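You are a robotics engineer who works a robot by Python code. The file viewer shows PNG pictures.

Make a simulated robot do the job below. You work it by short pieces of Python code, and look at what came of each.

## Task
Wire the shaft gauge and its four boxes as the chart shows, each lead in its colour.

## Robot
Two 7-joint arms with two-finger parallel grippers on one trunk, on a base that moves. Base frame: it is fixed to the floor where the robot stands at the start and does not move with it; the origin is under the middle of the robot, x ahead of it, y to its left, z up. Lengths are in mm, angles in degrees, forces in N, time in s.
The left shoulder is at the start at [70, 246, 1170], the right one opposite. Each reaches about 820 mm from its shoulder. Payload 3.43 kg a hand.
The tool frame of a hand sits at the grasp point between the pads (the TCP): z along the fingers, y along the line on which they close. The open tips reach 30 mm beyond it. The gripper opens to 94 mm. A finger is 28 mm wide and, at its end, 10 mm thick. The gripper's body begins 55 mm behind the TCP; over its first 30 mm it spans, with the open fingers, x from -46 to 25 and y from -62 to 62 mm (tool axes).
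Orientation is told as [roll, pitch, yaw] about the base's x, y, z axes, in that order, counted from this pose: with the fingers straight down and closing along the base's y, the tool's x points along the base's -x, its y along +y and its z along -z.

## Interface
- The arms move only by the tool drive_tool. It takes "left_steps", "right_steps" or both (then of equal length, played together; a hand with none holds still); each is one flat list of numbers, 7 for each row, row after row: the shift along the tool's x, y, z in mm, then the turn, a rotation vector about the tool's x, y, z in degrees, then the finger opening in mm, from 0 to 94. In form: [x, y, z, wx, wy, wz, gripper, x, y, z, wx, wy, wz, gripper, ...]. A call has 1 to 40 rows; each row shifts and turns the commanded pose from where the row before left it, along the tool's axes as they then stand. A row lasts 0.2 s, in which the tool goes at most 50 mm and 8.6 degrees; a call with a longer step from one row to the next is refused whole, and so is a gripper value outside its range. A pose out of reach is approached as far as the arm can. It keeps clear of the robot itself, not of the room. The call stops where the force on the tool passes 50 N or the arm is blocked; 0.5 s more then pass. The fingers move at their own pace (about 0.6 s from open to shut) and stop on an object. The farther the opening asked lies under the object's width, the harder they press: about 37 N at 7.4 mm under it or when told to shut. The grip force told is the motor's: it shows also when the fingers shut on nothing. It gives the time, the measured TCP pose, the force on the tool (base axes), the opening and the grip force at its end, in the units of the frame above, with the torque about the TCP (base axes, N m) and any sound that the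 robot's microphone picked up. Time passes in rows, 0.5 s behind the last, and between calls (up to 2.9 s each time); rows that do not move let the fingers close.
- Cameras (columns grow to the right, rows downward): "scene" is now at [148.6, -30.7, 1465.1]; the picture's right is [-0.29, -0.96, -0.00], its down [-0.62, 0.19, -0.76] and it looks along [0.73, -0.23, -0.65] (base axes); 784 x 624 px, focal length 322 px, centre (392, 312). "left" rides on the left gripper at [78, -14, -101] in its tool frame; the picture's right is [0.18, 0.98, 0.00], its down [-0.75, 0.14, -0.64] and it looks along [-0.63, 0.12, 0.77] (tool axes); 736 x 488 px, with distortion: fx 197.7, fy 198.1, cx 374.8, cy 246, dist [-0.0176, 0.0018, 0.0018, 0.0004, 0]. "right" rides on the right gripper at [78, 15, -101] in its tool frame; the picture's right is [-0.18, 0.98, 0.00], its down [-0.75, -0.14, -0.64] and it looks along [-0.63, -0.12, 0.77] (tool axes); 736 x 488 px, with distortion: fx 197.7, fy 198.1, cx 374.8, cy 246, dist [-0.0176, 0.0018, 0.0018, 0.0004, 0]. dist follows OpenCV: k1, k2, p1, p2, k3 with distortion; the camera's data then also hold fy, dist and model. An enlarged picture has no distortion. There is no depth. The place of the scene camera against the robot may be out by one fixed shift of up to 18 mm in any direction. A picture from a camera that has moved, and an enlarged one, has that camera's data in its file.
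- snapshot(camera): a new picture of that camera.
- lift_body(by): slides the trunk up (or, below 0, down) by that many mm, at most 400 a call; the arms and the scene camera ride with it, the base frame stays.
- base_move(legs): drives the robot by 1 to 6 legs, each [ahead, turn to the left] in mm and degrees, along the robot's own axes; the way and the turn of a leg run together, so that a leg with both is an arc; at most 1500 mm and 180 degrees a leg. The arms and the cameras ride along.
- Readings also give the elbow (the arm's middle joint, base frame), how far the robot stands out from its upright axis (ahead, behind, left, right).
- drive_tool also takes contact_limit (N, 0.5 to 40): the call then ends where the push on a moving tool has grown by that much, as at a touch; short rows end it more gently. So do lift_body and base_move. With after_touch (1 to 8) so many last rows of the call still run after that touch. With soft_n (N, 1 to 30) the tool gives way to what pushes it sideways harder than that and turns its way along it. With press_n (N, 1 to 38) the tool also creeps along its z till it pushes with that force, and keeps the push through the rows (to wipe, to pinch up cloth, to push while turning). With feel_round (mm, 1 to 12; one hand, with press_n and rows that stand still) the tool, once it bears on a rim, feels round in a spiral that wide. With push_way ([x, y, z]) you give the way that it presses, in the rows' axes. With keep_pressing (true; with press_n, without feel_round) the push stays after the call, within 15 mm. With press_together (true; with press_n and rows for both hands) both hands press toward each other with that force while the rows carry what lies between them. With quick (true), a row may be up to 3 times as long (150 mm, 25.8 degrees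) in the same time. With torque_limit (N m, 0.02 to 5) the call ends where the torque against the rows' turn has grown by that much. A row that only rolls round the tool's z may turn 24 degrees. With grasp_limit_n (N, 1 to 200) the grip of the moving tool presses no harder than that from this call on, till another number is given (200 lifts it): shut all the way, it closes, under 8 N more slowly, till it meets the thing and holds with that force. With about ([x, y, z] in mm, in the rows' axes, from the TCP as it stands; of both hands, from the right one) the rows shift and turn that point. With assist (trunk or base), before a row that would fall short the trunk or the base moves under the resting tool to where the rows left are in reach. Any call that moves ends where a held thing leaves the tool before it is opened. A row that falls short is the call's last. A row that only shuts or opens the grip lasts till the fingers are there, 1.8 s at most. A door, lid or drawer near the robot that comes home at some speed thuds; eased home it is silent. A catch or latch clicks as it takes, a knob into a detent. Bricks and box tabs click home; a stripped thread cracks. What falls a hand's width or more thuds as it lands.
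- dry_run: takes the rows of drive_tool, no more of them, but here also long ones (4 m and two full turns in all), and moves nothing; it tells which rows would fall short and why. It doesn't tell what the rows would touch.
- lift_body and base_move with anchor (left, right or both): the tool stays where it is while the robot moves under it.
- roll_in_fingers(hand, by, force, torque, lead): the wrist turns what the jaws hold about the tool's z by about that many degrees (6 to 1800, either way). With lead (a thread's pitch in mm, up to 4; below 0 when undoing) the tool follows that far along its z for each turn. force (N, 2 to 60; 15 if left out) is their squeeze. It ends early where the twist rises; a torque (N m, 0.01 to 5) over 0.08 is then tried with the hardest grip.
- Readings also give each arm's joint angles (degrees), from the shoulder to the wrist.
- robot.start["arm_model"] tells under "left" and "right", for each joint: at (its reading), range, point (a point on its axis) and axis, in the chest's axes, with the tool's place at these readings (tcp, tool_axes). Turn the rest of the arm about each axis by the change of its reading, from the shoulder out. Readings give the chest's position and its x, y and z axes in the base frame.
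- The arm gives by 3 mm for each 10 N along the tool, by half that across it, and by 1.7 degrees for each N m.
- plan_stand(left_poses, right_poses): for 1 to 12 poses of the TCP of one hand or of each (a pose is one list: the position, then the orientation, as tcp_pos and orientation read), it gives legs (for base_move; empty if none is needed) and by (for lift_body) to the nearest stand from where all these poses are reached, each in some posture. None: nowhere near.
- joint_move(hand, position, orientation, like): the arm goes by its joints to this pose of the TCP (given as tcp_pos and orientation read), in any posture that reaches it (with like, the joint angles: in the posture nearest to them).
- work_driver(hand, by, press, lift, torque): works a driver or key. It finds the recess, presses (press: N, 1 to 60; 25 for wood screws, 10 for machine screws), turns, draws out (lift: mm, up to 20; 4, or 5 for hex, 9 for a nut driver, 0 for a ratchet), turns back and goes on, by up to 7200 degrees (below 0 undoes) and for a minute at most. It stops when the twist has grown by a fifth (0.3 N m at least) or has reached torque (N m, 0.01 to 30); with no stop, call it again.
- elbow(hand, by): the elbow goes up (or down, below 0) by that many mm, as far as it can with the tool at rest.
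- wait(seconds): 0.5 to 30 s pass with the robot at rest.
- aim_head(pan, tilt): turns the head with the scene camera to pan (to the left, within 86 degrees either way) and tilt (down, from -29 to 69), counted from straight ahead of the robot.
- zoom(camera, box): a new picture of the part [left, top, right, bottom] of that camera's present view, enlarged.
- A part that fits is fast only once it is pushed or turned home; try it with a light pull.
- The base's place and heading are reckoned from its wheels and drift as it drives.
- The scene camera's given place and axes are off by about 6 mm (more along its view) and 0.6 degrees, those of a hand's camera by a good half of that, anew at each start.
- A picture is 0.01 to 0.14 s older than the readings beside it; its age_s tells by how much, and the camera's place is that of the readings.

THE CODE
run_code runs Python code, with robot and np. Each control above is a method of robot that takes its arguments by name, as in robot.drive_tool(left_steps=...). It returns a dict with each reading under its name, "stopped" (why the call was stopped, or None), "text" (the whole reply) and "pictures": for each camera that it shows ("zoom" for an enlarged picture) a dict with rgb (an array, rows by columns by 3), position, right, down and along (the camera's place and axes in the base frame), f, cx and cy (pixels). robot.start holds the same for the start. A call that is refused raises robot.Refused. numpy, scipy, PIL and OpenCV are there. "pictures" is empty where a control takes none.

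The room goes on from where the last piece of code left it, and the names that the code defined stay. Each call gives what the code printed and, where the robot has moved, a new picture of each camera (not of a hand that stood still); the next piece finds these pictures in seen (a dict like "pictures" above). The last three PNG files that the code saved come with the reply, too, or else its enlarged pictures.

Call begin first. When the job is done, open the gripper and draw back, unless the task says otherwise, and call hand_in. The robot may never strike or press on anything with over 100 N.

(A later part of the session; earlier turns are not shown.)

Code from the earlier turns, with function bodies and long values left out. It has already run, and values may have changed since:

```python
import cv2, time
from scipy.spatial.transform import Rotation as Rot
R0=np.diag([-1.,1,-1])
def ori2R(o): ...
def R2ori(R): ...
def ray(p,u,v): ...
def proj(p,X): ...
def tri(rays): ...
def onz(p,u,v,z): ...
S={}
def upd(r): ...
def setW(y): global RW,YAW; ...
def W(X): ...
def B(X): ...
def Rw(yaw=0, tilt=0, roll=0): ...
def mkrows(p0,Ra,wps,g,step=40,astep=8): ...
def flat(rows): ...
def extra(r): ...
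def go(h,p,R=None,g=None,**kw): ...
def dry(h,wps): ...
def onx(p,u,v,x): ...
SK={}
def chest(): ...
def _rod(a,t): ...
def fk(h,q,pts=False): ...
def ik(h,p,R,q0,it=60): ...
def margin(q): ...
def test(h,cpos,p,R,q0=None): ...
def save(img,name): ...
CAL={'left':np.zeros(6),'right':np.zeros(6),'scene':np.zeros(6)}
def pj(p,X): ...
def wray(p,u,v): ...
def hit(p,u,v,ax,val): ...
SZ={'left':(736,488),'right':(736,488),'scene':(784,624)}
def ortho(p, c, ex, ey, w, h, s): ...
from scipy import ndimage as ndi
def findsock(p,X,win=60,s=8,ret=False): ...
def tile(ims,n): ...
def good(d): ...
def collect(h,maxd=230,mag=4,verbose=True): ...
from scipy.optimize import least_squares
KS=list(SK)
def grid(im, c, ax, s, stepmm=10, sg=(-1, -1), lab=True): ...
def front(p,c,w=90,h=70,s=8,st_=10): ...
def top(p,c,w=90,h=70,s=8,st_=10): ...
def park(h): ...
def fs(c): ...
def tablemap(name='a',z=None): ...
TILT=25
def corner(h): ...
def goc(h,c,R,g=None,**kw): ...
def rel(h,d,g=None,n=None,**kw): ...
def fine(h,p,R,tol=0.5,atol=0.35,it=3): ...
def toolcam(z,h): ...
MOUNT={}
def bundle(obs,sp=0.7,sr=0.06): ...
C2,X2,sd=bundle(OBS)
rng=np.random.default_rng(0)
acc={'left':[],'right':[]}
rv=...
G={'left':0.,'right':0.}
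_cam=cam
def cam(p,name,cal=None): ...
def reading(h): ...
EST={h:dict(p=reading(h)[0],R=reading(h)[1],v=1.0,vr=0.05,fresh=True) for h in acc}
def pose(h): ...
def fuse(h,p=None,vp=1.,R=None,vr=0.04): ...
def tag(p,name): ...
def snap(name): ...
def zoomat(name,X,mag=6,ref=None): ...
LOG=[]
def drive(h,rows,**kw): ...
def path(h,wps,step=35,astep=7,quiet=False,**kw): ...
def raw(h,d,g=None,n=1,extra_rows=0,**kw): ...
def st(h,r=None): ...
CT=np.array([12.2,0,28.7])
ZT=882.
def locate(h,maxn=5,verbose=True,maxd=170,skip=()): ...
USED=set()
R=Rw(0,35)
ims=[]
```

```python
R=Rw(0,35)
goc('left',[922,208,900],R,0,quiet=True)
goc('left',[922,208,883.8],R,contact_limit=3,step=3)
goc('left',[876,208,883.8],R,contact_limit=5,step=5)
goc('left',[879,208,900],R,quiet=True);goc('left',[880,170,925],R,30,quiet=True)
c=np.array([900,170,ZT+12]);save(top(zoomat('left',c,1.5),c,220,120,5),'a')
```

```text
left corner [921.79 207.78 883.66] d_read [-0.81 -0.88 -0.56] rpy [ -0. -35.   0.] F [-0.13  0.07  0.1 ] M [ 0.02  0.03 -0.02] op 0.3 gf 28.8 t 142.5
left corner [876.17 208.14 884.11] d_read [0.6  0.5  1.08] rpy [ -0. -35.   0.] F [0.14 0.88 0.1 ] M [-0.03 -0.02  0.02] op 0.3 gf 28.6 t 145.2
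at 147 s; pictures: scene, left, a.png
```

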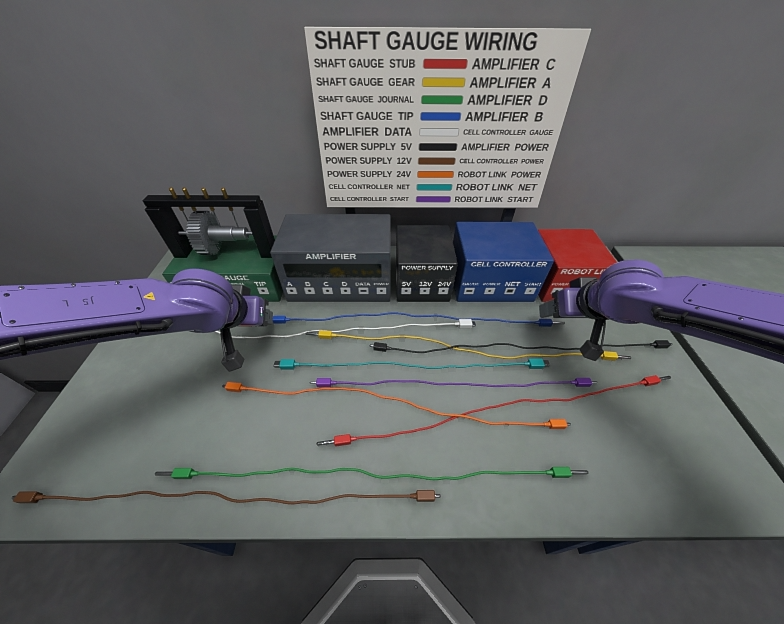

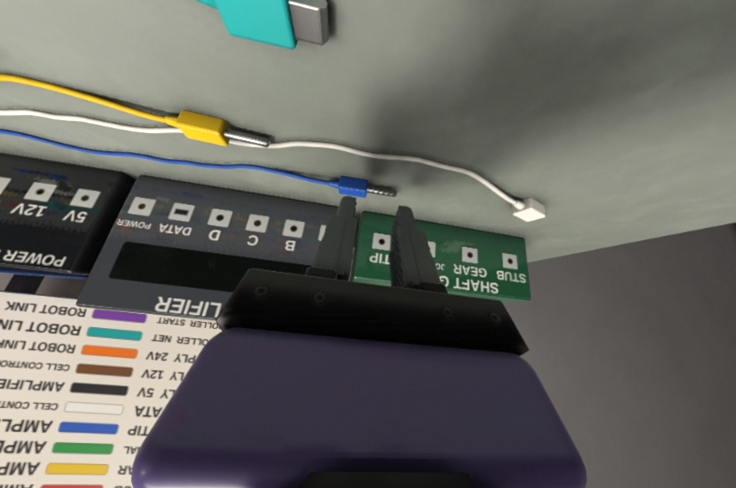

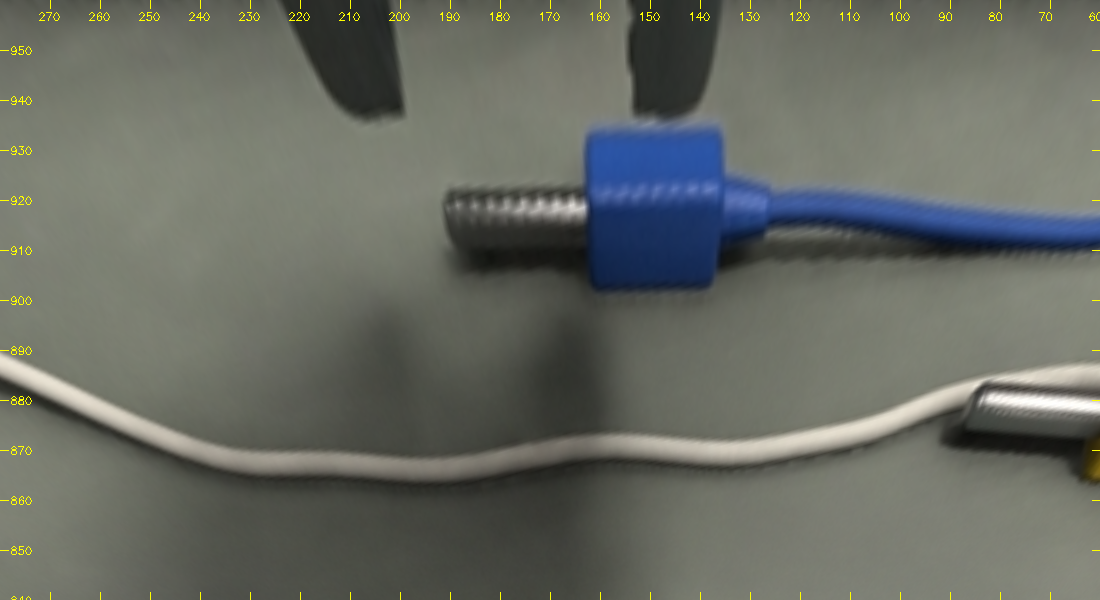

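```python
from scipy.spatial import ConvexHull
from scipy.optimize import minimize
COL={'blue':(30,70,170),'red':(180,35,30),'green':(45,145,65),'yellow':(215,175,25),'orange':(225,110,25),'teal':(30,160,160),'purple':(115,55,165),'brown':(105,62,38)}
DIM={k:[28,14,12] for k in list(COL)+['black']};DIM['white']=[28,17,12];DIM['teal']=[28,17,13]
PIN={'blue':28,'red':28,'green':28,'yellow':28,'orange':9.5,'brown':9.5,'black':9.5,'purple':14,'white':9,'teal':14}
def feat(z,col):
    im=z['rgb'].astype(np.float32)
    if col=='white': return np.log(im.mean(2)+10)*1.5
    if col=='black': return -np.log(im.mean(2)+10)
    t=np.array(COL[col],float);t=t/t.sum()-1/3;n=np.linalg.norm(t);t/=n
    ch=(im+3)/(im+3).sum(2,keepdims=True)-1/3
    a=ch@t.astype(np.float32);b=np.linalg.norm(ch-a[...,None]*t,axis=2)
    return np.clip((a-1.0*b)/n,0,0.8).astype(np.float32)
SG=np.array([[a,b,c] for a in(-1,1) for b in(-1,1) for c in(-1,1)],float)
RR_=1.2
def Rplug(yaw,pitch=0,roll=0): return Rot.from_euler('xyz',[roll,-pitch,yaw],degrees=True).as_matrix()
def silh(z,c,Rb,dims,n=14):
    X=c+(SG*(np.array(dims)/2-RR_))@Rb.T;uv=pj(z,X);o,Rc_=cam(z,z['name'])
    s=z['f']/((c-o)@Rc_[:,2]);hv=uv[ConvexHull(uv).vertices]
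    a=hv;b=np.roll(hv,-1,0);d=b-a;L=np.linalg.norm(d,axis=1);N=np.c_[d[:,1],-d[:,0]]/L[:,None]
    t=(np.arange(n)+.5)/n
    Pn=(a[:,None]+d[:,None]*t[None,:,None]+N[:,None]*RR_*s).reshape(-1,2)
    return Pn,np.repeat(N,n,0),np.repeat(L/n/s,n),s
def samp(F,uv): return ndi.map_coordinates(F,[uv[:,1]-.5,uv[:,0]-.5],order=1,mode='nearest')
def fitbox(zs,col,f,x0,scales=(2.0,0.8,0.3),prior=None,steps=None):
    # f(x)->(c,Rb,dims)
    Fs=[feat(z,col) for z in zs];x=np.array(x0,float);steps=np.ones(len(x)) if steps is None else np.array(steps,float)
    for sc in scales:
        ss=[silh(z,*f(x))[3] for z in zs]
        Fb=[cv2.GaussianBlur(F,(0,0),max(0.7,sc*s*0.6)) for F,s in zip(Fs,ss)]
        def cost(x):
            e=0
            for z,F in zip(zs,Fb):
                Pn,N,w,s=silh(z,*f(x));dl=max(1,sc*s*0.7)
                e-=np.sum(w*(samp(F,Pn-N*dl)-samp(F,Pn+N*dl)))/w.sum()
            return e/len(zs)+(prior(x) if prior else 0)
        sim=np.vstack([x,x+np.diag(steps*sc*1.5)])
        r=minimize(cost,x,method='Nelder-Mead',options=dict(initial_simplex=sim,xatol=0.02,fatol=1e-4,maxfev=900));x=r.x
    return x,-r.fun
def overlay(z,c,Rb,dims,col=None,size=420,span=45):
    im=np.ascontiguousarray(z['rgb']).copy();Pn,N,w,s=silh(z,c,Rb,dims)
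    u,v=pj(z,c+Rb[:,0]*5);k=size/(2*span*s);sg=-1 if z['name']!='scene' else 1
    M=np.array([[sg*k,0,size/2-sg*k*(u-.5)],[0,sg*k,size/2-sg*k*(v-.5)]]);im=cv2.warpAffine(im,M,(size,size))
    if im.mean()<70: im=(255*(im/255.)**0.7).astype(np.uint8)
    T=lambda q:tuple(int(round(a)) for a in M@np.r_[q-.5,1])
    for q in Pn: cv2.circle(im,T(q),1,(255,0,255),-1)
    if col:
        a=pj(z,c+Rb[:,0]*dims[0]/2);b=pj(z,c+Rb[:,0]*(dims[0]/2+PIN[col]));cv2.line(im,T(a),T(b),(0,255,0),1);cv2.circle(im,T(b),2,(0,255,0),-1)
    return im
def ontable(col):
    return lambda x:(np.array([x[0],x[1],ZT+DIM[col][2]/2]),Rplug(x[2]),DIM[col])
locate('left')
c=np.array([927,150,ZT+6]);za=zoomat('left',c,5)
path('left',[(np.array([890,150,950])-Rw(0,30)@CT,Rw(0,30)),(np.array([915,125,935])-Rw(90,TILT)@CT,Rw(90,TILT))])
zb=zoomat('left',c,4);zc=zoomat('scene',c,6)
for z in(za,zb,zc): print(fitbox([z],'blue',ontable('blue'),[927,150,90],steps=[1,1,3]))
f=lambda x:(np.array(x[:3]),Rplug(x[3]),x[4:7])
x,s=fitbox([za,zb],'blue',f,[927,150,888,90,28,14,12],scales=(0.8,0.3,0.3),steps=[1,1,1,3,1,1,1]);print(x,s)
save(tile([overlay(z,*f(x),'blue') for z in(za,zb,zc)],3),'a')
print(S['left_joint angles'])
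```

```text
locate left [-0.04 -0.19 -0.01] [('TIP', [0.28, -0.07]), ('B', [0.26, 0.08]), ('C', [0.2, 0.13]), ('D', [0.19, 0.21]), ('GEAR', [0.13, -0.24])] res [0.12, 0.07, 0.1, 0.19, 0.26]
left corner [915.93 124.59 934.79] d_read [ 0.2  -0.1  -0.05] rpy [ -0.32 -24.92  90.06] F [ 1.23 -0.25  0.4 ] M [ 0.01 -0.02 -0.04] op 30.0 gf 0.2 t 150.6
(array([926.03, 148.7 ,  91.58]), np.float64(0.22385629122418468))
(array([924.28, 151.19,  91.44]), np.float64(0.2862427718778434))
(array([926.14, 149.34,  90.41]), np.float64(0.3575767048874453))
[924.33 149.   889.6   91.52  27.36  13.47  13.27] 0.3367659055804634
[115.7, 8.9, 34.4, 65.1, -34.8, -91.1, 154.5]
at 151 s; pictures: scene, left, a.png
```

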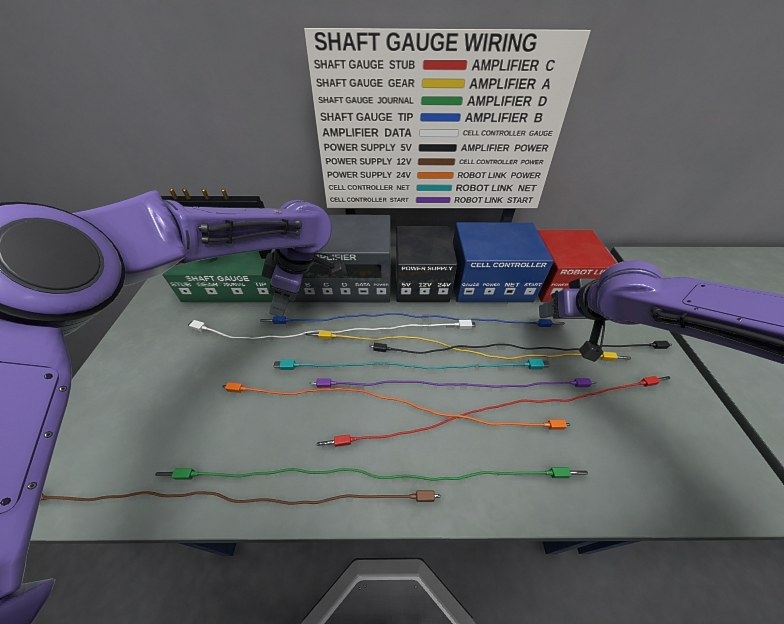

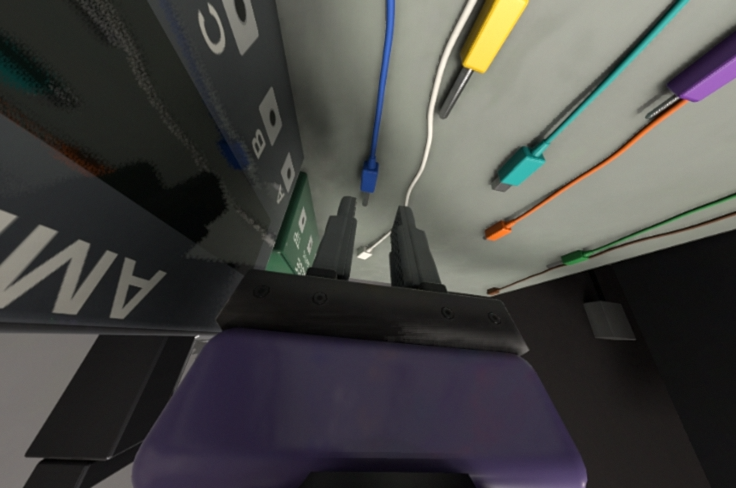

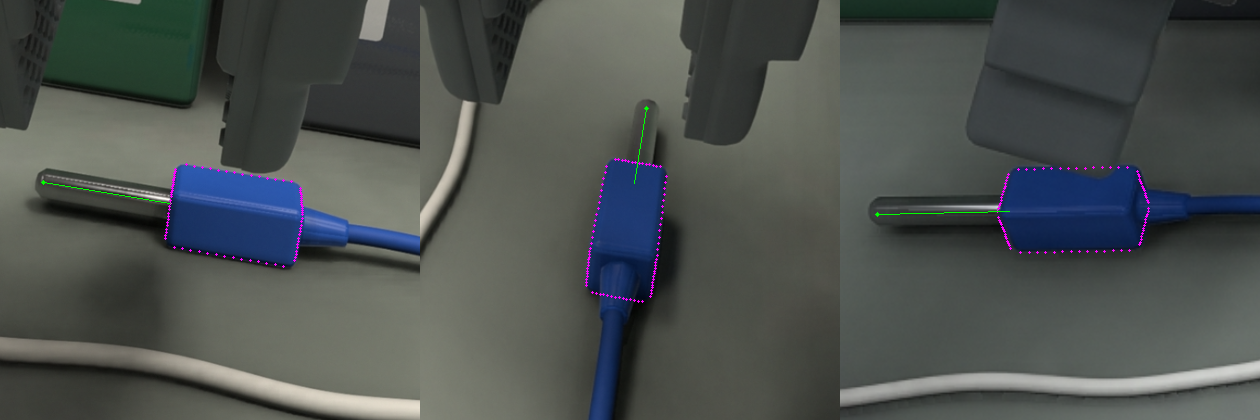

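```python
ZT=882.9
for k in DIM: DIM[k]=[27.5,13.5,13.3]
DIM['white']=[27.5,17,12];DIM['teal']=[27.5,17,13.3]
for k in('blue','red','green','yellow'): PIN[k]=29.5
BACK=12.7
def hd(yaw): return np.array([np.cos(np.radians(yaw)),np.sin(np.radians(yaw)),0])
def seeplug(h,col,x0,scales=(2,0.8,0.3),mag=4):
    z=zoomat(h,[x0[0],x0[1],ZT+6],mag if h!='scene' else 6)
    x,s=fitbox([z],col,ontable(col),x0,scales=scales,steps=[1,1,3])
    print('plug',h,col,x,'score %.2f'%s);return x,z
def descend(h,col,x,op=None,tilt=None,side=0):
    R=Rw(x[2],TILT if tilt is None else tilt);op=DIM[col][1]+10 if op is None else op
    c=np.array([x[0],x[1],0])-BACK*hd(x[2])+side*hd(x[2]+90)
    goc(h,c+[0,0,ZT+22],R,op,quiet=True)
    r=goc(h,c+[0,0,ZT+4],R,contact_limit=3,step=5,quiet=True)
    if r['stopped']: print('early contact');st(h);return False
    r=raw(h,[0,0,-7],n=9,contact_limit=2)
    st(h)
    if not r['stopped']: print('no contact');return False
    dz=corner(h)[2]-ZT;print('contact dz',dz)
    if abs(dz)>2.2: return False
    EST[h]['p'][2]-=dz;EST[h]['v']=0.02
    raw(h,[0,0,0.6]);EST[h]['fresh']=False
    return True
x,z=seeplug('left','blue',[924.3,149.5,91.5],scales=(0.8,0.3))
ok=descend('left','blue',x)
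x2,z2=seeplug('left','blue',x,scales=(0.8,0.3))
zc=zoomat('scene',[x[0],x[1],ZT+20],6)
save(tile([overlay(z,*ontable('blue')(x),'blue'),overlay(z2,*ontable('blue')(x2),'blue'),overlay(zc,*ontable('blue')(x2),'blue')],3),'a')
```

```text
plug left blue [924.33 149.26  91.37] score 0.31
   >> stopped in row 9 (left hand): the force on the tool changed by as much as was asked; the commanded pose now lies on the row's line, as far along as the tool got
left corner [924.42 136.43 882.13] d_read [-0.22  0.62  0.  ] rpy [ -0.   -25.    91.37] F [-0.58  0.87  0.2 ] M [ 0.03 -0.02  0.03] op 23.0 gf 0.1 t 155.4
contact dz -0.7669762811884766
plug left blue [925.29 151.63  92.78] score 0.23
at 156 s; pictures: scene, left, a.png
```

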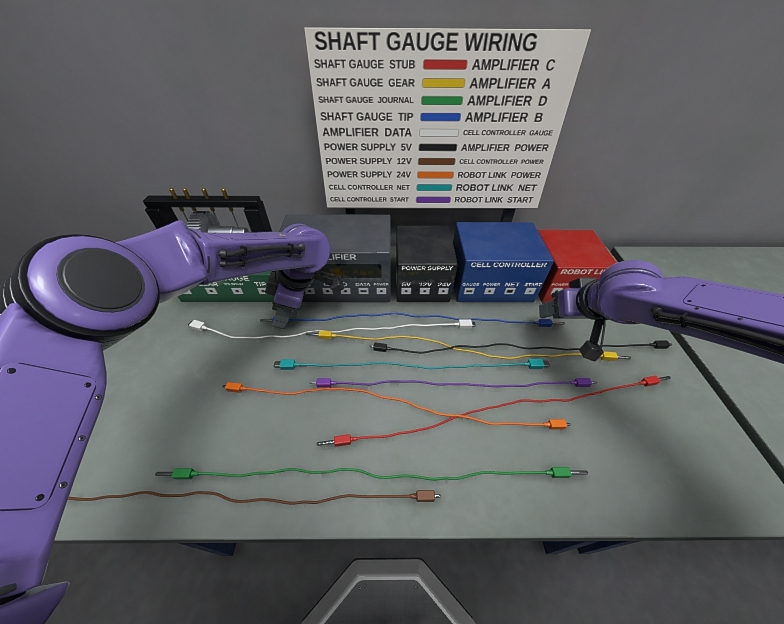

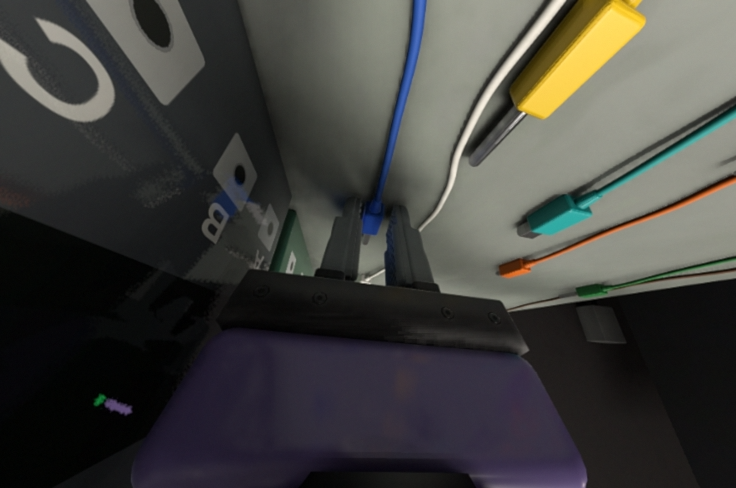

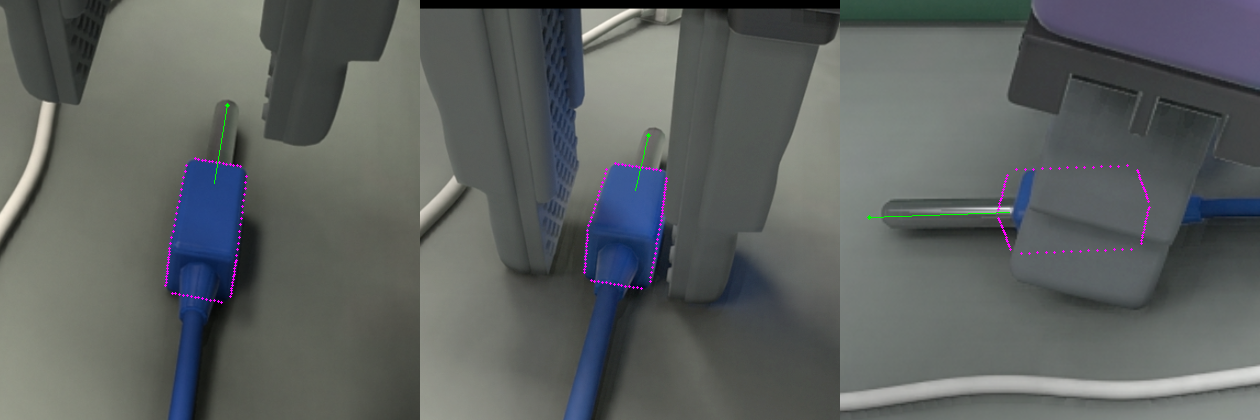

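```python
ZC=881.6
EST['left']['p'][2]-=1.3
def descend(h,col,x,op=None,tilt=None,side=0):
    R=Rw(x[2],TILT if tilt is None else tilt);op=DIM[col][1]+10 if op is None else op
    c=np.array([x[0],x[1],0])-BACK*hd(x[2])+side*hd(x[2]+90)
    goc(h,c+[0,0,ZC+23],R,op,quiet=True)
    r=goc(h,c+[0,0,ZC+3],R,contact_limit=3,step=5,quiet=True)
    if r['stopped']: print('early contact');st(h);return False
    r=raw(h,[0,0,-8],n=10,contact_limit=2)
    st(h)
    if not r['stopped']: print('no contact');return False
    dz=corner(h)[2]-ZC;print('contact dz',dz)
    if abs(dz)>2.2: return False
    EST[h]['p'][2]-=dz;EST[h]['v']=0.02
    raw(h,[0,0,0.6]);EST[h]['fresh']=False
    return True
HELD={}
def heldW(h):
    p,R=pose(h);H=HELD[h];return p+R@H['c'],R@H['R'],DIM[H['col']]
def fitheld(h,zs=None,free=False,update=True):
    H=HELD[h];col=H['col'];c0,Rb,dims=heldW(h)
    if zs is None: zs=[zoomat(h,c0,5)]
    f=lambda x:(c0+Rb@x[:3],Rb@Rplug(x[3],x[4],x[5]),dims)
    sg=np.array([3,0.3,1.5 if free else 0.15,1,3 if free else 1,2])
    x,s=fitbox(zs,col,f,np.zeros(6),scales=(0.8,0.3,0.3),prior=lambda x:0.003*np.sum((x/sg)**2),steps=[1,.5,.5,2,2,2])
    c,Rn,_=f(x);p,R=pose(h)
    if update: H['c']=R.T@(c-p);H['R']=R.T@Rn
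    print('held fit',x,'score %.2f'%s,'centre in tool',R.T@(c-p))
    return [overlay(z,c,Rn,dims,col,span=35) for z in zs]
def grip(h,col,x):
    p,R=pose(h);c=R.T@(np.array([x[0],x[1],ZT+DIM[col][2]/2])-p);c[1]=0
    yaw=np.degrees(np.arctan2(-R[0,1],R[1,1]))
    HELD[h]=dict(col=col,c=c,R=R.T@Rplug(yaw))
    raw(h,[0,0,0],0,extra_rows=2);st(h)
x2,z2=seeplug('left','blue',x,scales=(0.8,0.3))
grip('left','blue',x2)
ims=fitheld('left')
raw('left',[-10,0,33],n=4);st('left')
ims+=fitheld('left',update=False)
ims+=fitheld('left',free=True,update=False)
zc=zoomat('scene',heldW('left')[0],6);ims.append(overlay(zc,*heldW('left'),'blue'))
save(tile(ims,4),'a')
```

```text
plug left blue [925.48 149.61  93.35] score 0.22
   >> left_mean force: [-0.13, -0.19, 0.23]
   >> right_mean force: [0.05, -0.01, -0.06]
left corner [924.42 136.43 882.2 ] d_read [-1.1   0.45  0.83] rpy [ -0.   -25.    91.37] F [ 0.43 -0.39  1.  ] M [-0.02 -0.01  0.02] op 12.7 gf 36.7 t 156.9
held fit [ 0.26 -0.27 -0.01 -0.04  0.63  2.31] score 0.13 centre in tool [-3.05 -0.27 27.72]
left corner [914.14 136.36 915.16] d_read [-3.   -0.75 -0.43] rpy [ -0.   -25.    91.37] F [ 0.42 -1.02 -0.1 ] M [-0.03 -0.01  0.03] op 12.7 gf 37.1 t 158.2
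held fit [ 0.07  0.43  0.01 -0.17 -0.1  -0.67] score 0.17 centre in tool [-3.16 -0.15 27.73]
held fit [ 0.08  0.16  0.07 -0.05 -0.27 -0.45] score 0.18 centre in tool [-3.15 -0.11 27.68]
at 158 s; pictures: scene, left, a.png
```

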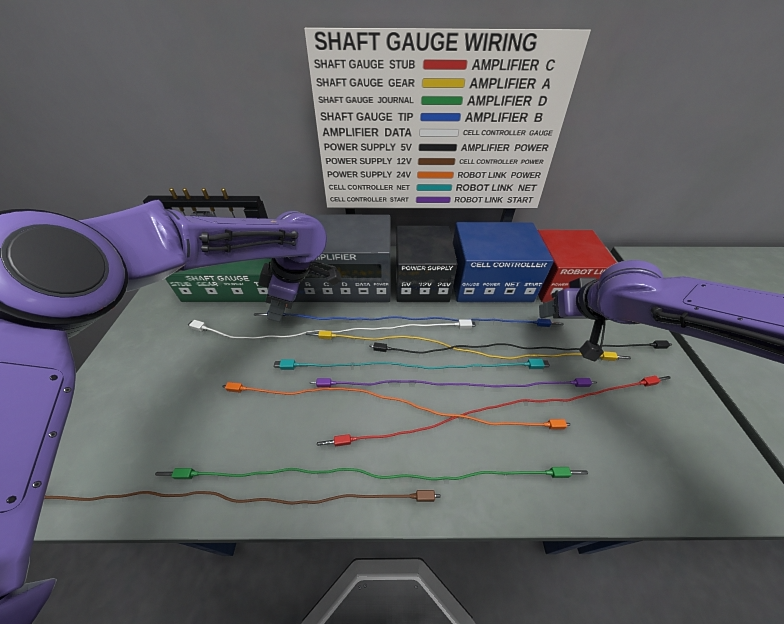

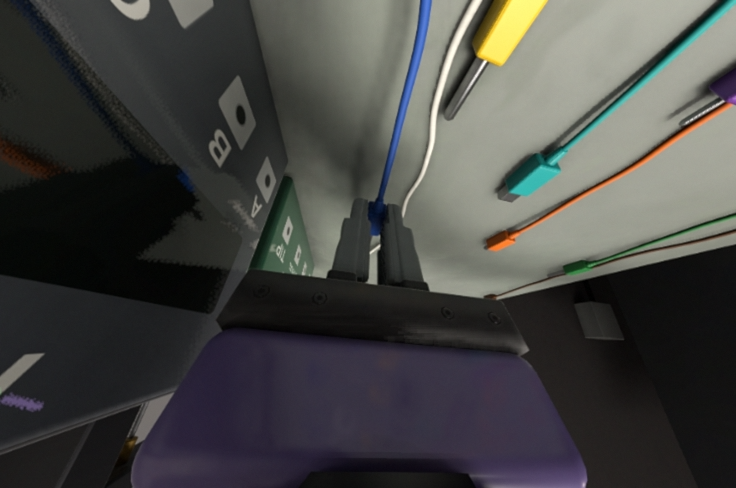

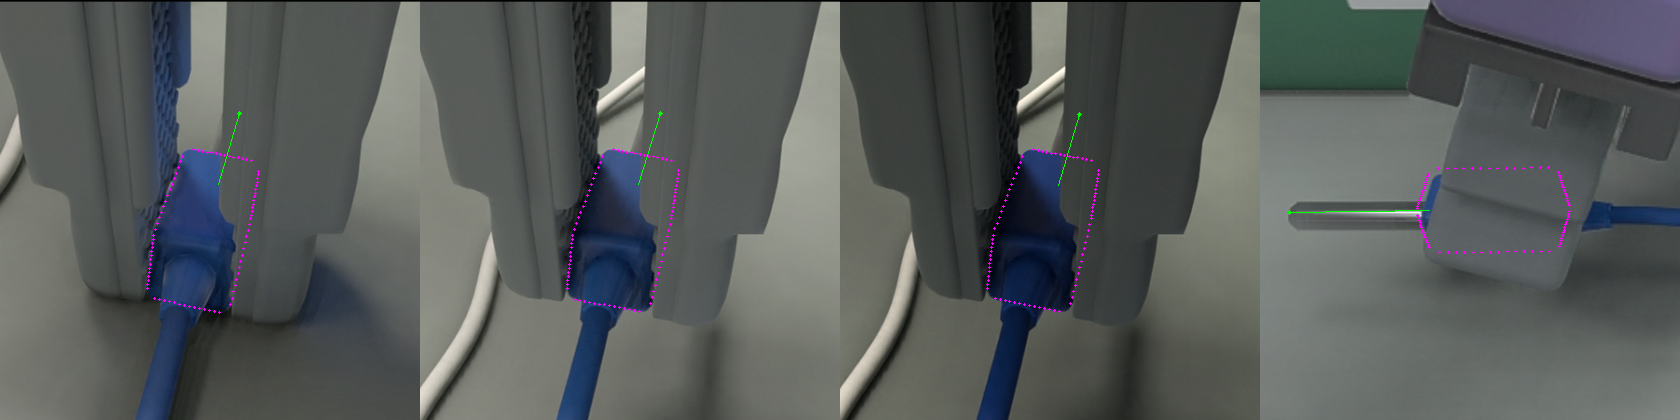

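```python
def nominal(h):
    HELD[h]['R']=Rw(0,TILT).T@np.eye(3);HELD[h]['c'][1]=0
nominal('left')
def plugpose(h,tip,yaw=0):
    H=HELD[h];col=H['col'];Rb=Rplug(yaw);R=Rb@H['R'].T
    c=np.array(tip,float)-Rb[:,0]*(DIM[col][0]/2+PIN[col])
    return c-R@H['c'],R
def tip(h):
    c,Rb,d=heldW(h);return c+Rb[:,0]*(d[0]/2+PIN[HELD[h]['col']])
def aim(h,k,gap=6):
    p,R=plugpose(h,SK[k]-[gap+6,0,0]);go(h,p,R,quiet=True,step=15)
    locate(h);p,R=plugpose(h,SK[k]-[gap,0,0]);go(h,p,R,quiet=True);EST[h]['fresh']=False
    locate(h);print('tip-sock',tip(h)-SK[k])
def views(h,k,name='a',other=None):
    col=HELD[h]['col'];c,Rb,d=heldW(h);X=tip(h);ims=[]
    for n in(h,'scene')+((other,) if other else ()):
        z=zoomat(n,(X+c)/2,6 if n=='scene' else 4)
        if z is not None: ims.append(overlay(z,c,Rb,d,col,size=520,span=55))
    save(tile(ims,3),name)
p,R=plugpose('left',SK['TIP']-[28,0,-5])
go('left',p,R,step=15,astep=6)
aim('left','TIP');views('left','TIP')
```

```text
left corner [899.26 192.76 919.19] d_read [-0.2   0.2  -0.15] rpy [  0.23 -25.08  -0.25] F [ 0.57  0.18 -0.2 ] M [-0.   -0.03  0.03] op 12.7 gf 36.8 t 162.1
locate left [-0.88 -0.73 -0.32] [('A', [1.01, 0.74]), ('B', [1.19, 0.82]), ('GEAR', [0.12, 0.52]), ('C', [1.4, 0.84])] res [0.04, 0.08, 0.19, 0.11]
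locate left [ 0.14  0.23 -0.18] [('A', [-0.23, 0.19]), ('B', [-0.24, 0.38]), ('GEAR', [0.1, -0.72]), ('C', [-0.26, 0.58])] res [0.09, 0.25, 0.75, 0.43]
tip-sock [-5.87  0.29 -0.2 ]
at 164 s; pictures: scene, left, a.png
```

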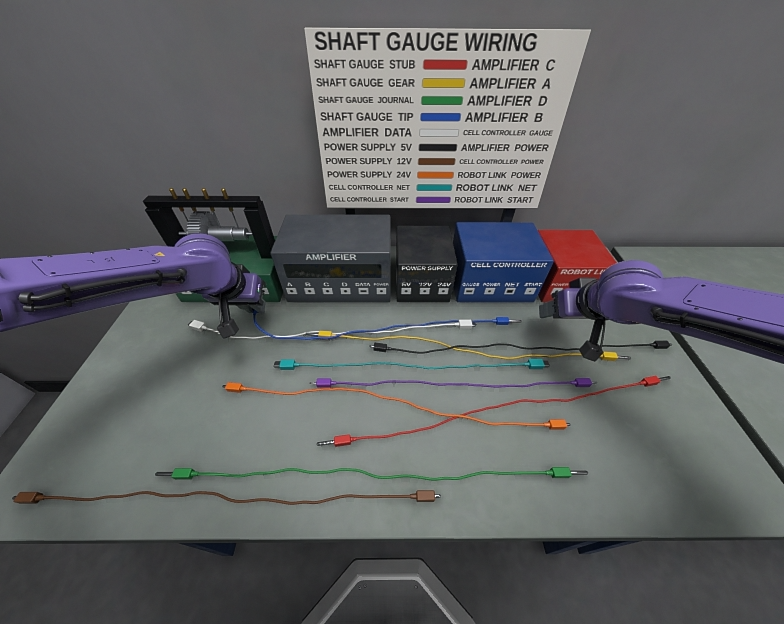

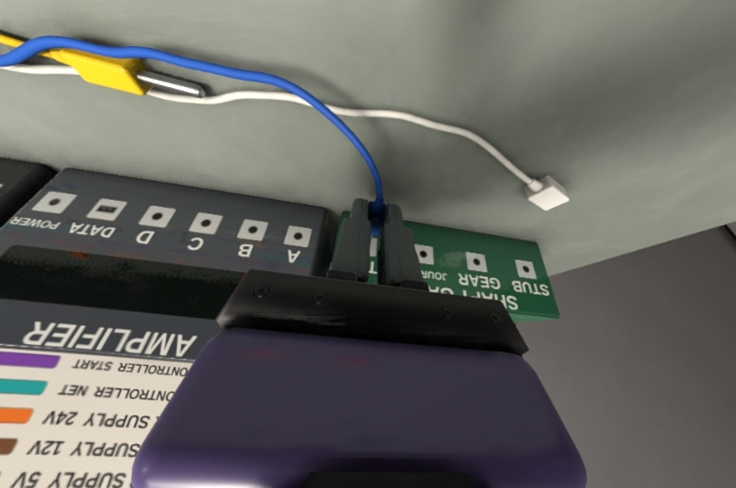

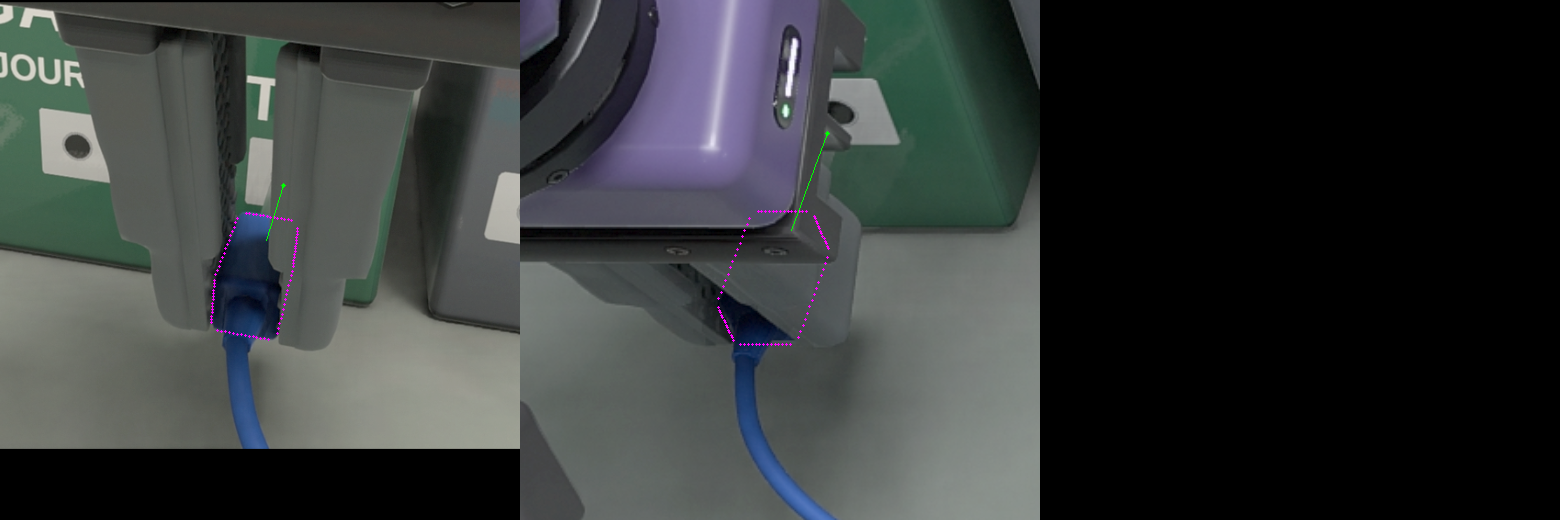

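```python
def locate(h,maxn=5,verbose=True,maxd=200,skip=()):
    ref=snap(h);o,Rc_=cam(ref,h);rs=[];names=[]
    for k in sorted(SK,key=lambda k:abs(SK[k][1]-o[1])):
        X=SK[k]
        if k in skip or k in USED: continue
        u,v=pj(ref,X)
        if not(30<u<706 and 30<v<278) or abs(X[1]-o[1])>maxd: continue
        p=zoomat(h,X,5,ref)
        if p is None: continue
        d=findsock(p,X,win=44,s=6)
        if good(d) and d['off']<0.45:
            dd=d['X']-o;rs.append((X,dd/np.linalg.norm(dd)));names.append(k)
        if len(rs)>=maxn: break
    if not rs:
        print('no sockets');return None
    def f(x):
        Rr=Rot.from_rotvec(np.radians(x[3:])).as_matrix()
        return np.r_[np.concatenate([np.cross(X-o-x[:3],Rr@d)/0.1 for X,d in rs]),x[:3]/np.sqrt(max(EST[h]['v'],0.5)),x[3:]/np.array([.3,.1,.1])]
    s=least_squares(f,np.zeros(6));x=s.x;Rr=Rot.from_rotvec(np.radians(x[3:])).as_matrix()
    E=EST[h];E['p']=o+x[:3]+Rr@(E['p']-o);E['R']=Rr@E['R'];E['v']=0.03
    if verbose: print('locate',h,x,names,'maxres %.2f'%(np.abs(s.fun[:3*len(rs)]).max()*0.1))
    return x
def aim(h,k,gap=6):
    p,R=plugpose(h,SK[k]-[gap+5,0,0]);go(h,p,R,quiet=True,step=15);raw(h,[0,0,0]);
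    locate(h);p,R=plugpose(h,SK[k]-[gap,0,0]);go(h,p,R,quiet=True);raw(h,[0,0,0]);EST[h]['fresh']=False
    locate(h);print('tip-sock',tip(h)-SK[k])
locate('left');print(tip('left')-SK['TIP'])
e=SK['TIP']-tip('left');raw('left',[0,e[1],e[2]])
r=raw('left',[14,0,0],n=10,contact_limit=6);st('left');print(tip('left')-SK['TIP'])
```

```text
locate left [ 0.06 -0.27  0.11  0.25 -0.01 -0.05] ['A', 'B', 'GEAR', 'C', 'D'] maxres 0.02
[-5.78  0.24 -0.01]
left corner [936.14 192.11 914.71] d_read [-0.09  1.39 -0.17] rpy [  0.28 -25.01  -0.17] F [-2.03 -0.21 -4.2 ] M [ 0.01  0.25 -0.01] op 12.7 gf 37.2 t 167.0
[ 8.21  0.08 -0.01]
at 167 s; pictures: scene, left, 574_zoom.png, 575_zoom.png, 576_zoom.png
```

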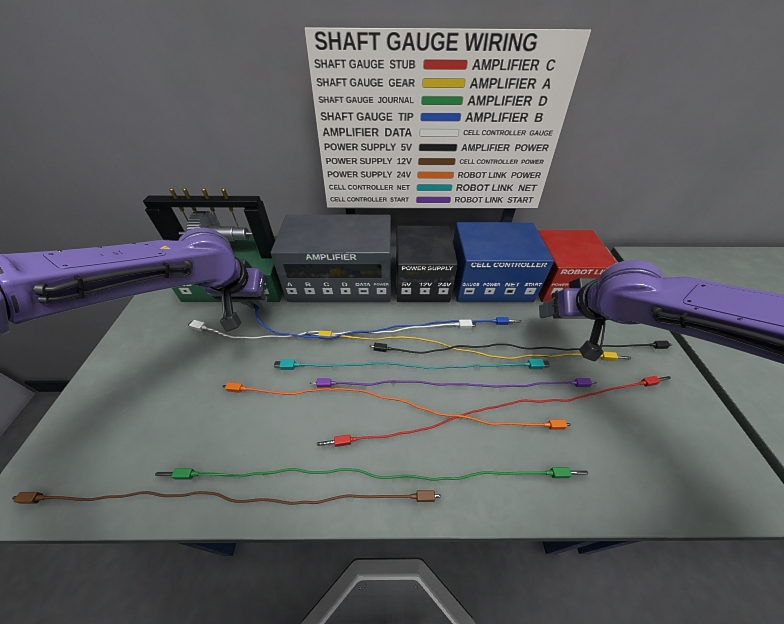

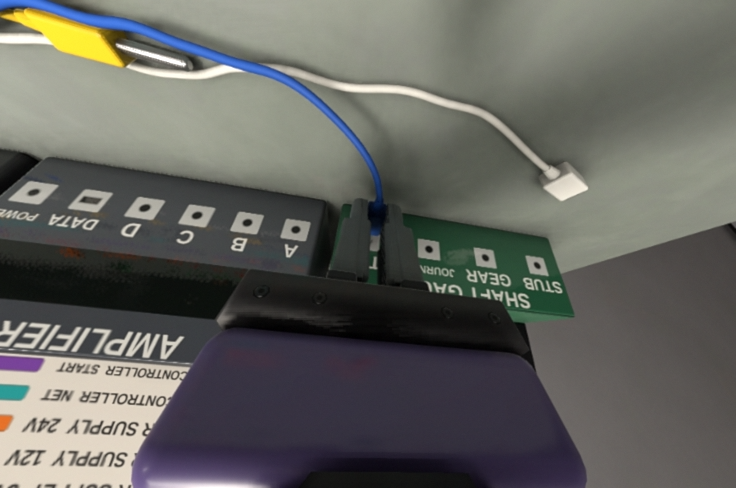

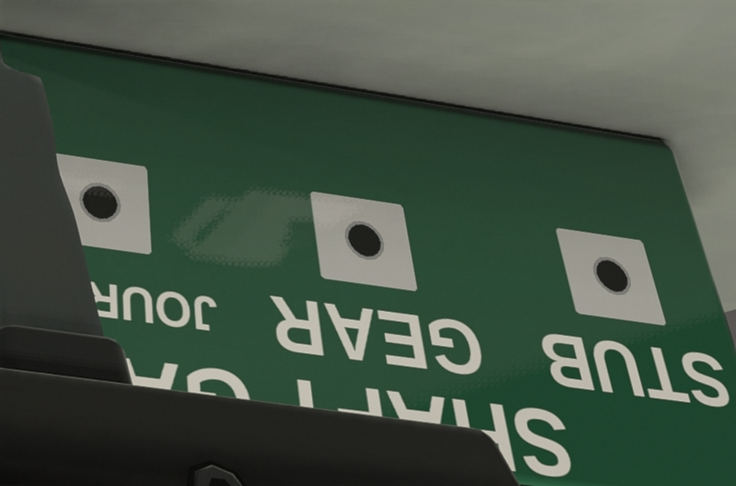

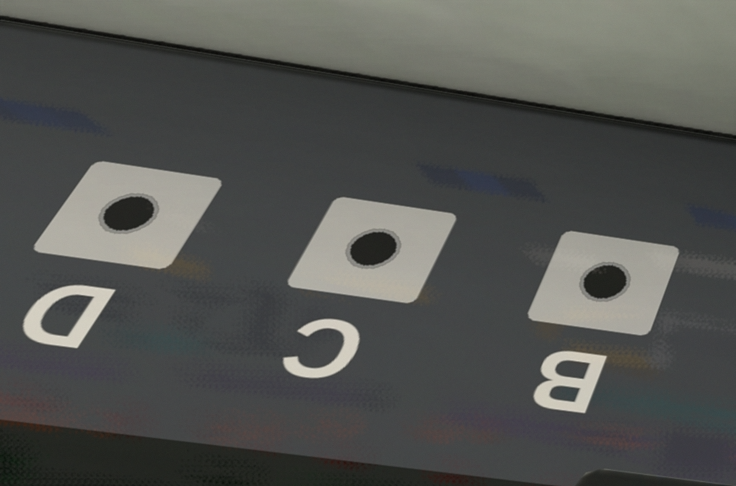

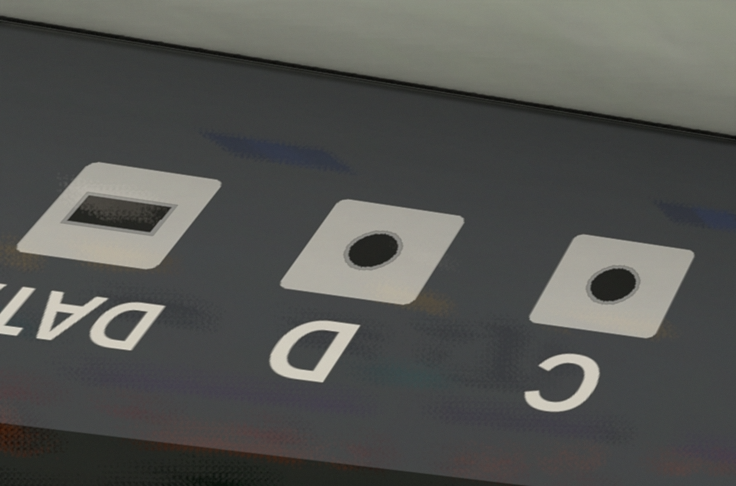

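```python
def force(h,n=3):
    r=upd(robot.wait(seconds=0.5));k=h+'_mean force'
    return W(r[k]) if k in r else W(r[h+'_contact_force'])
def sound(r): return [l for l in r['text'].split('\n') if 'sound' in l.lower() or 'click' in l.lower()]
raw('left',[0,0,-1.2]);print(force('left'))
for i in range(3):
    r=raw('left',[6,0,0],n=4,contact_limit=8);F=force('left');print(tip('left')-SK['TIP'],F,W(S['left_moment']))
    if r['stopped']:break
    if np.abs(F[1:]).max()>1.2: raw('left',[0,0.2*F[1],0.2*F[2]])
EST['left']['fresh']=False
views('left','TIP')
```

```text
[-1.85 -1.99 -2.28]
[14.18  0.1  -1.12] [-2.42 -0.92 -2.49] [-0.04  0.17  0.  ]
[19.96  0.07 -1.55] [-6.92  0.1  -0.53] [0.03 0.24 0.03]
[25.71  0.02 -1.37] [-8.8  -0.07 -0.94] [-0.02  0.29  0.01]
at 174 s; pictures: scene, left, a.png
```

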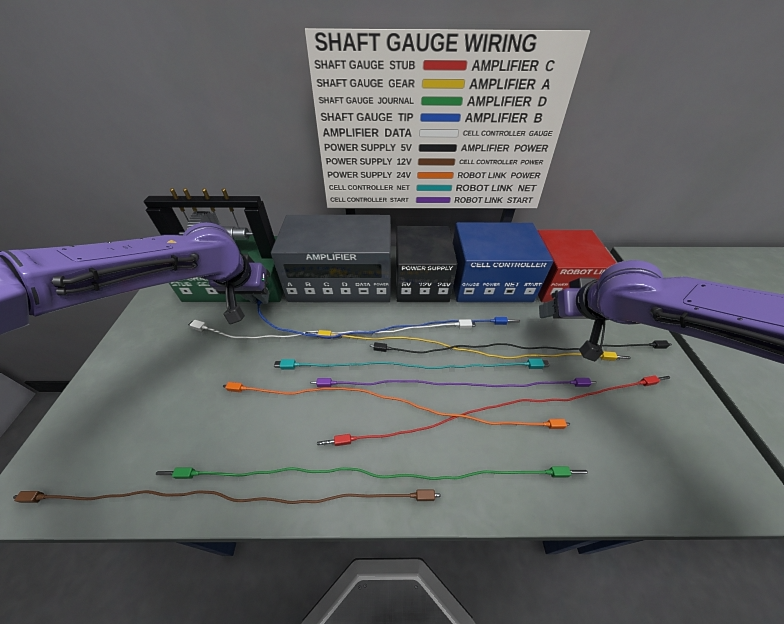

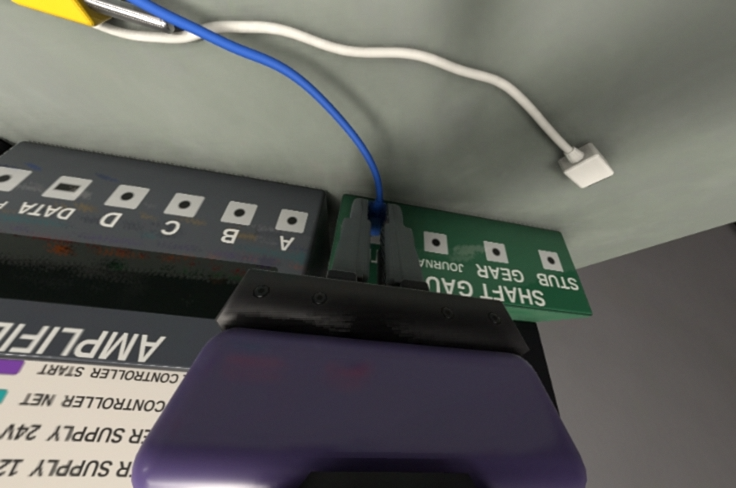

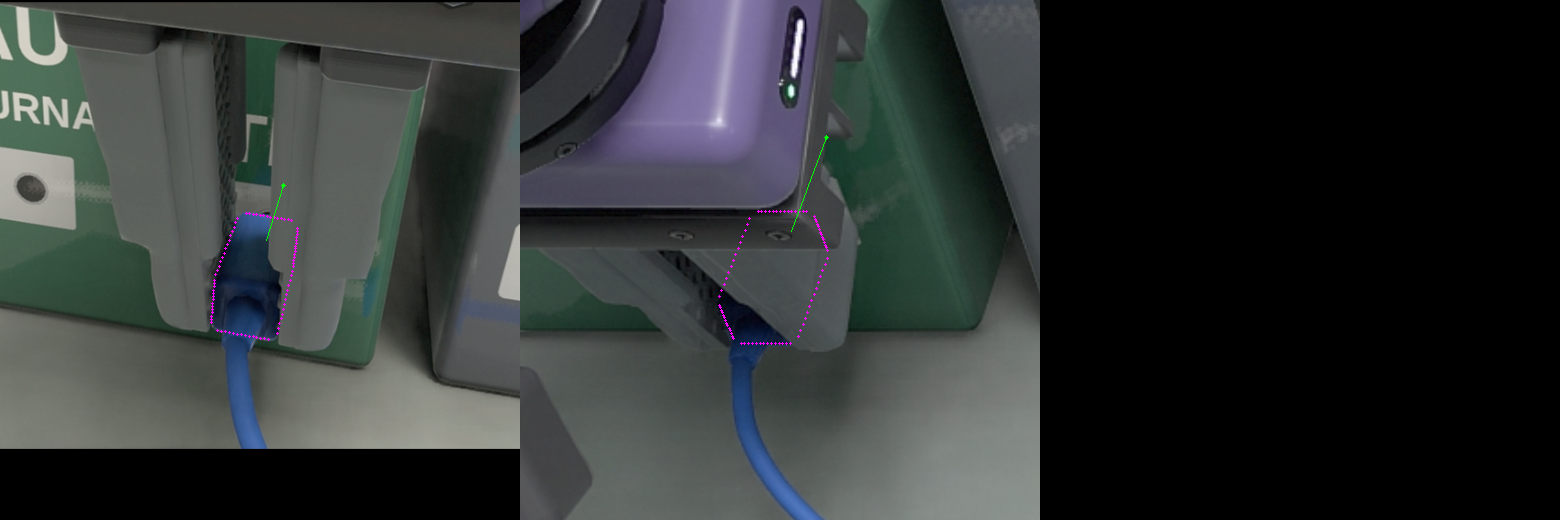

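```python
for i in range(7):
    r=raw('left',[1.5,0,0],n=1);F=force('left');print(tip('left')-SK['TIP'],F,W(S['left_moment']))
    if r['stopped'] or F[0]<-17:break
EST['left']['fresh']=False
locate('left');print(tip('left')-SK['TIP'])
views('left','TIP')
```

```text
[27.21  0.02 -1.37] [-8.53 -0.65 -0.76] [-0.02  0.31 -0.01]
[28.71  0.02 -1.37] [-8.3  -0.68 -2.04] [-0.   0.3  0. ]
   >> heard: snap
[30.21  0.02 -1.37] [-8.37 -0.16 -0.49] [-0.02  0.24 -0.01]
[31.71  0.02 -1.37] [-10.8   -0.45  -0.34] [-0.    0.34 -0.04]
[33.21  0.02 -1.37] [-14.23  -0.54  -0.75] [-0.02  0.43  0.  ]
[34.71  0.02 -1.37] [-16.2   -0.22  -0.9 ] [ 0.    0.5  -0.03]
[36.21  0.02 -1.37] [-22.61  -0.29  -0.84] [-0.01  0.65  0.02]
no sockets
[36.21  0.02 -1.37]
at 181 s; pictures: scene, left, a.png
```

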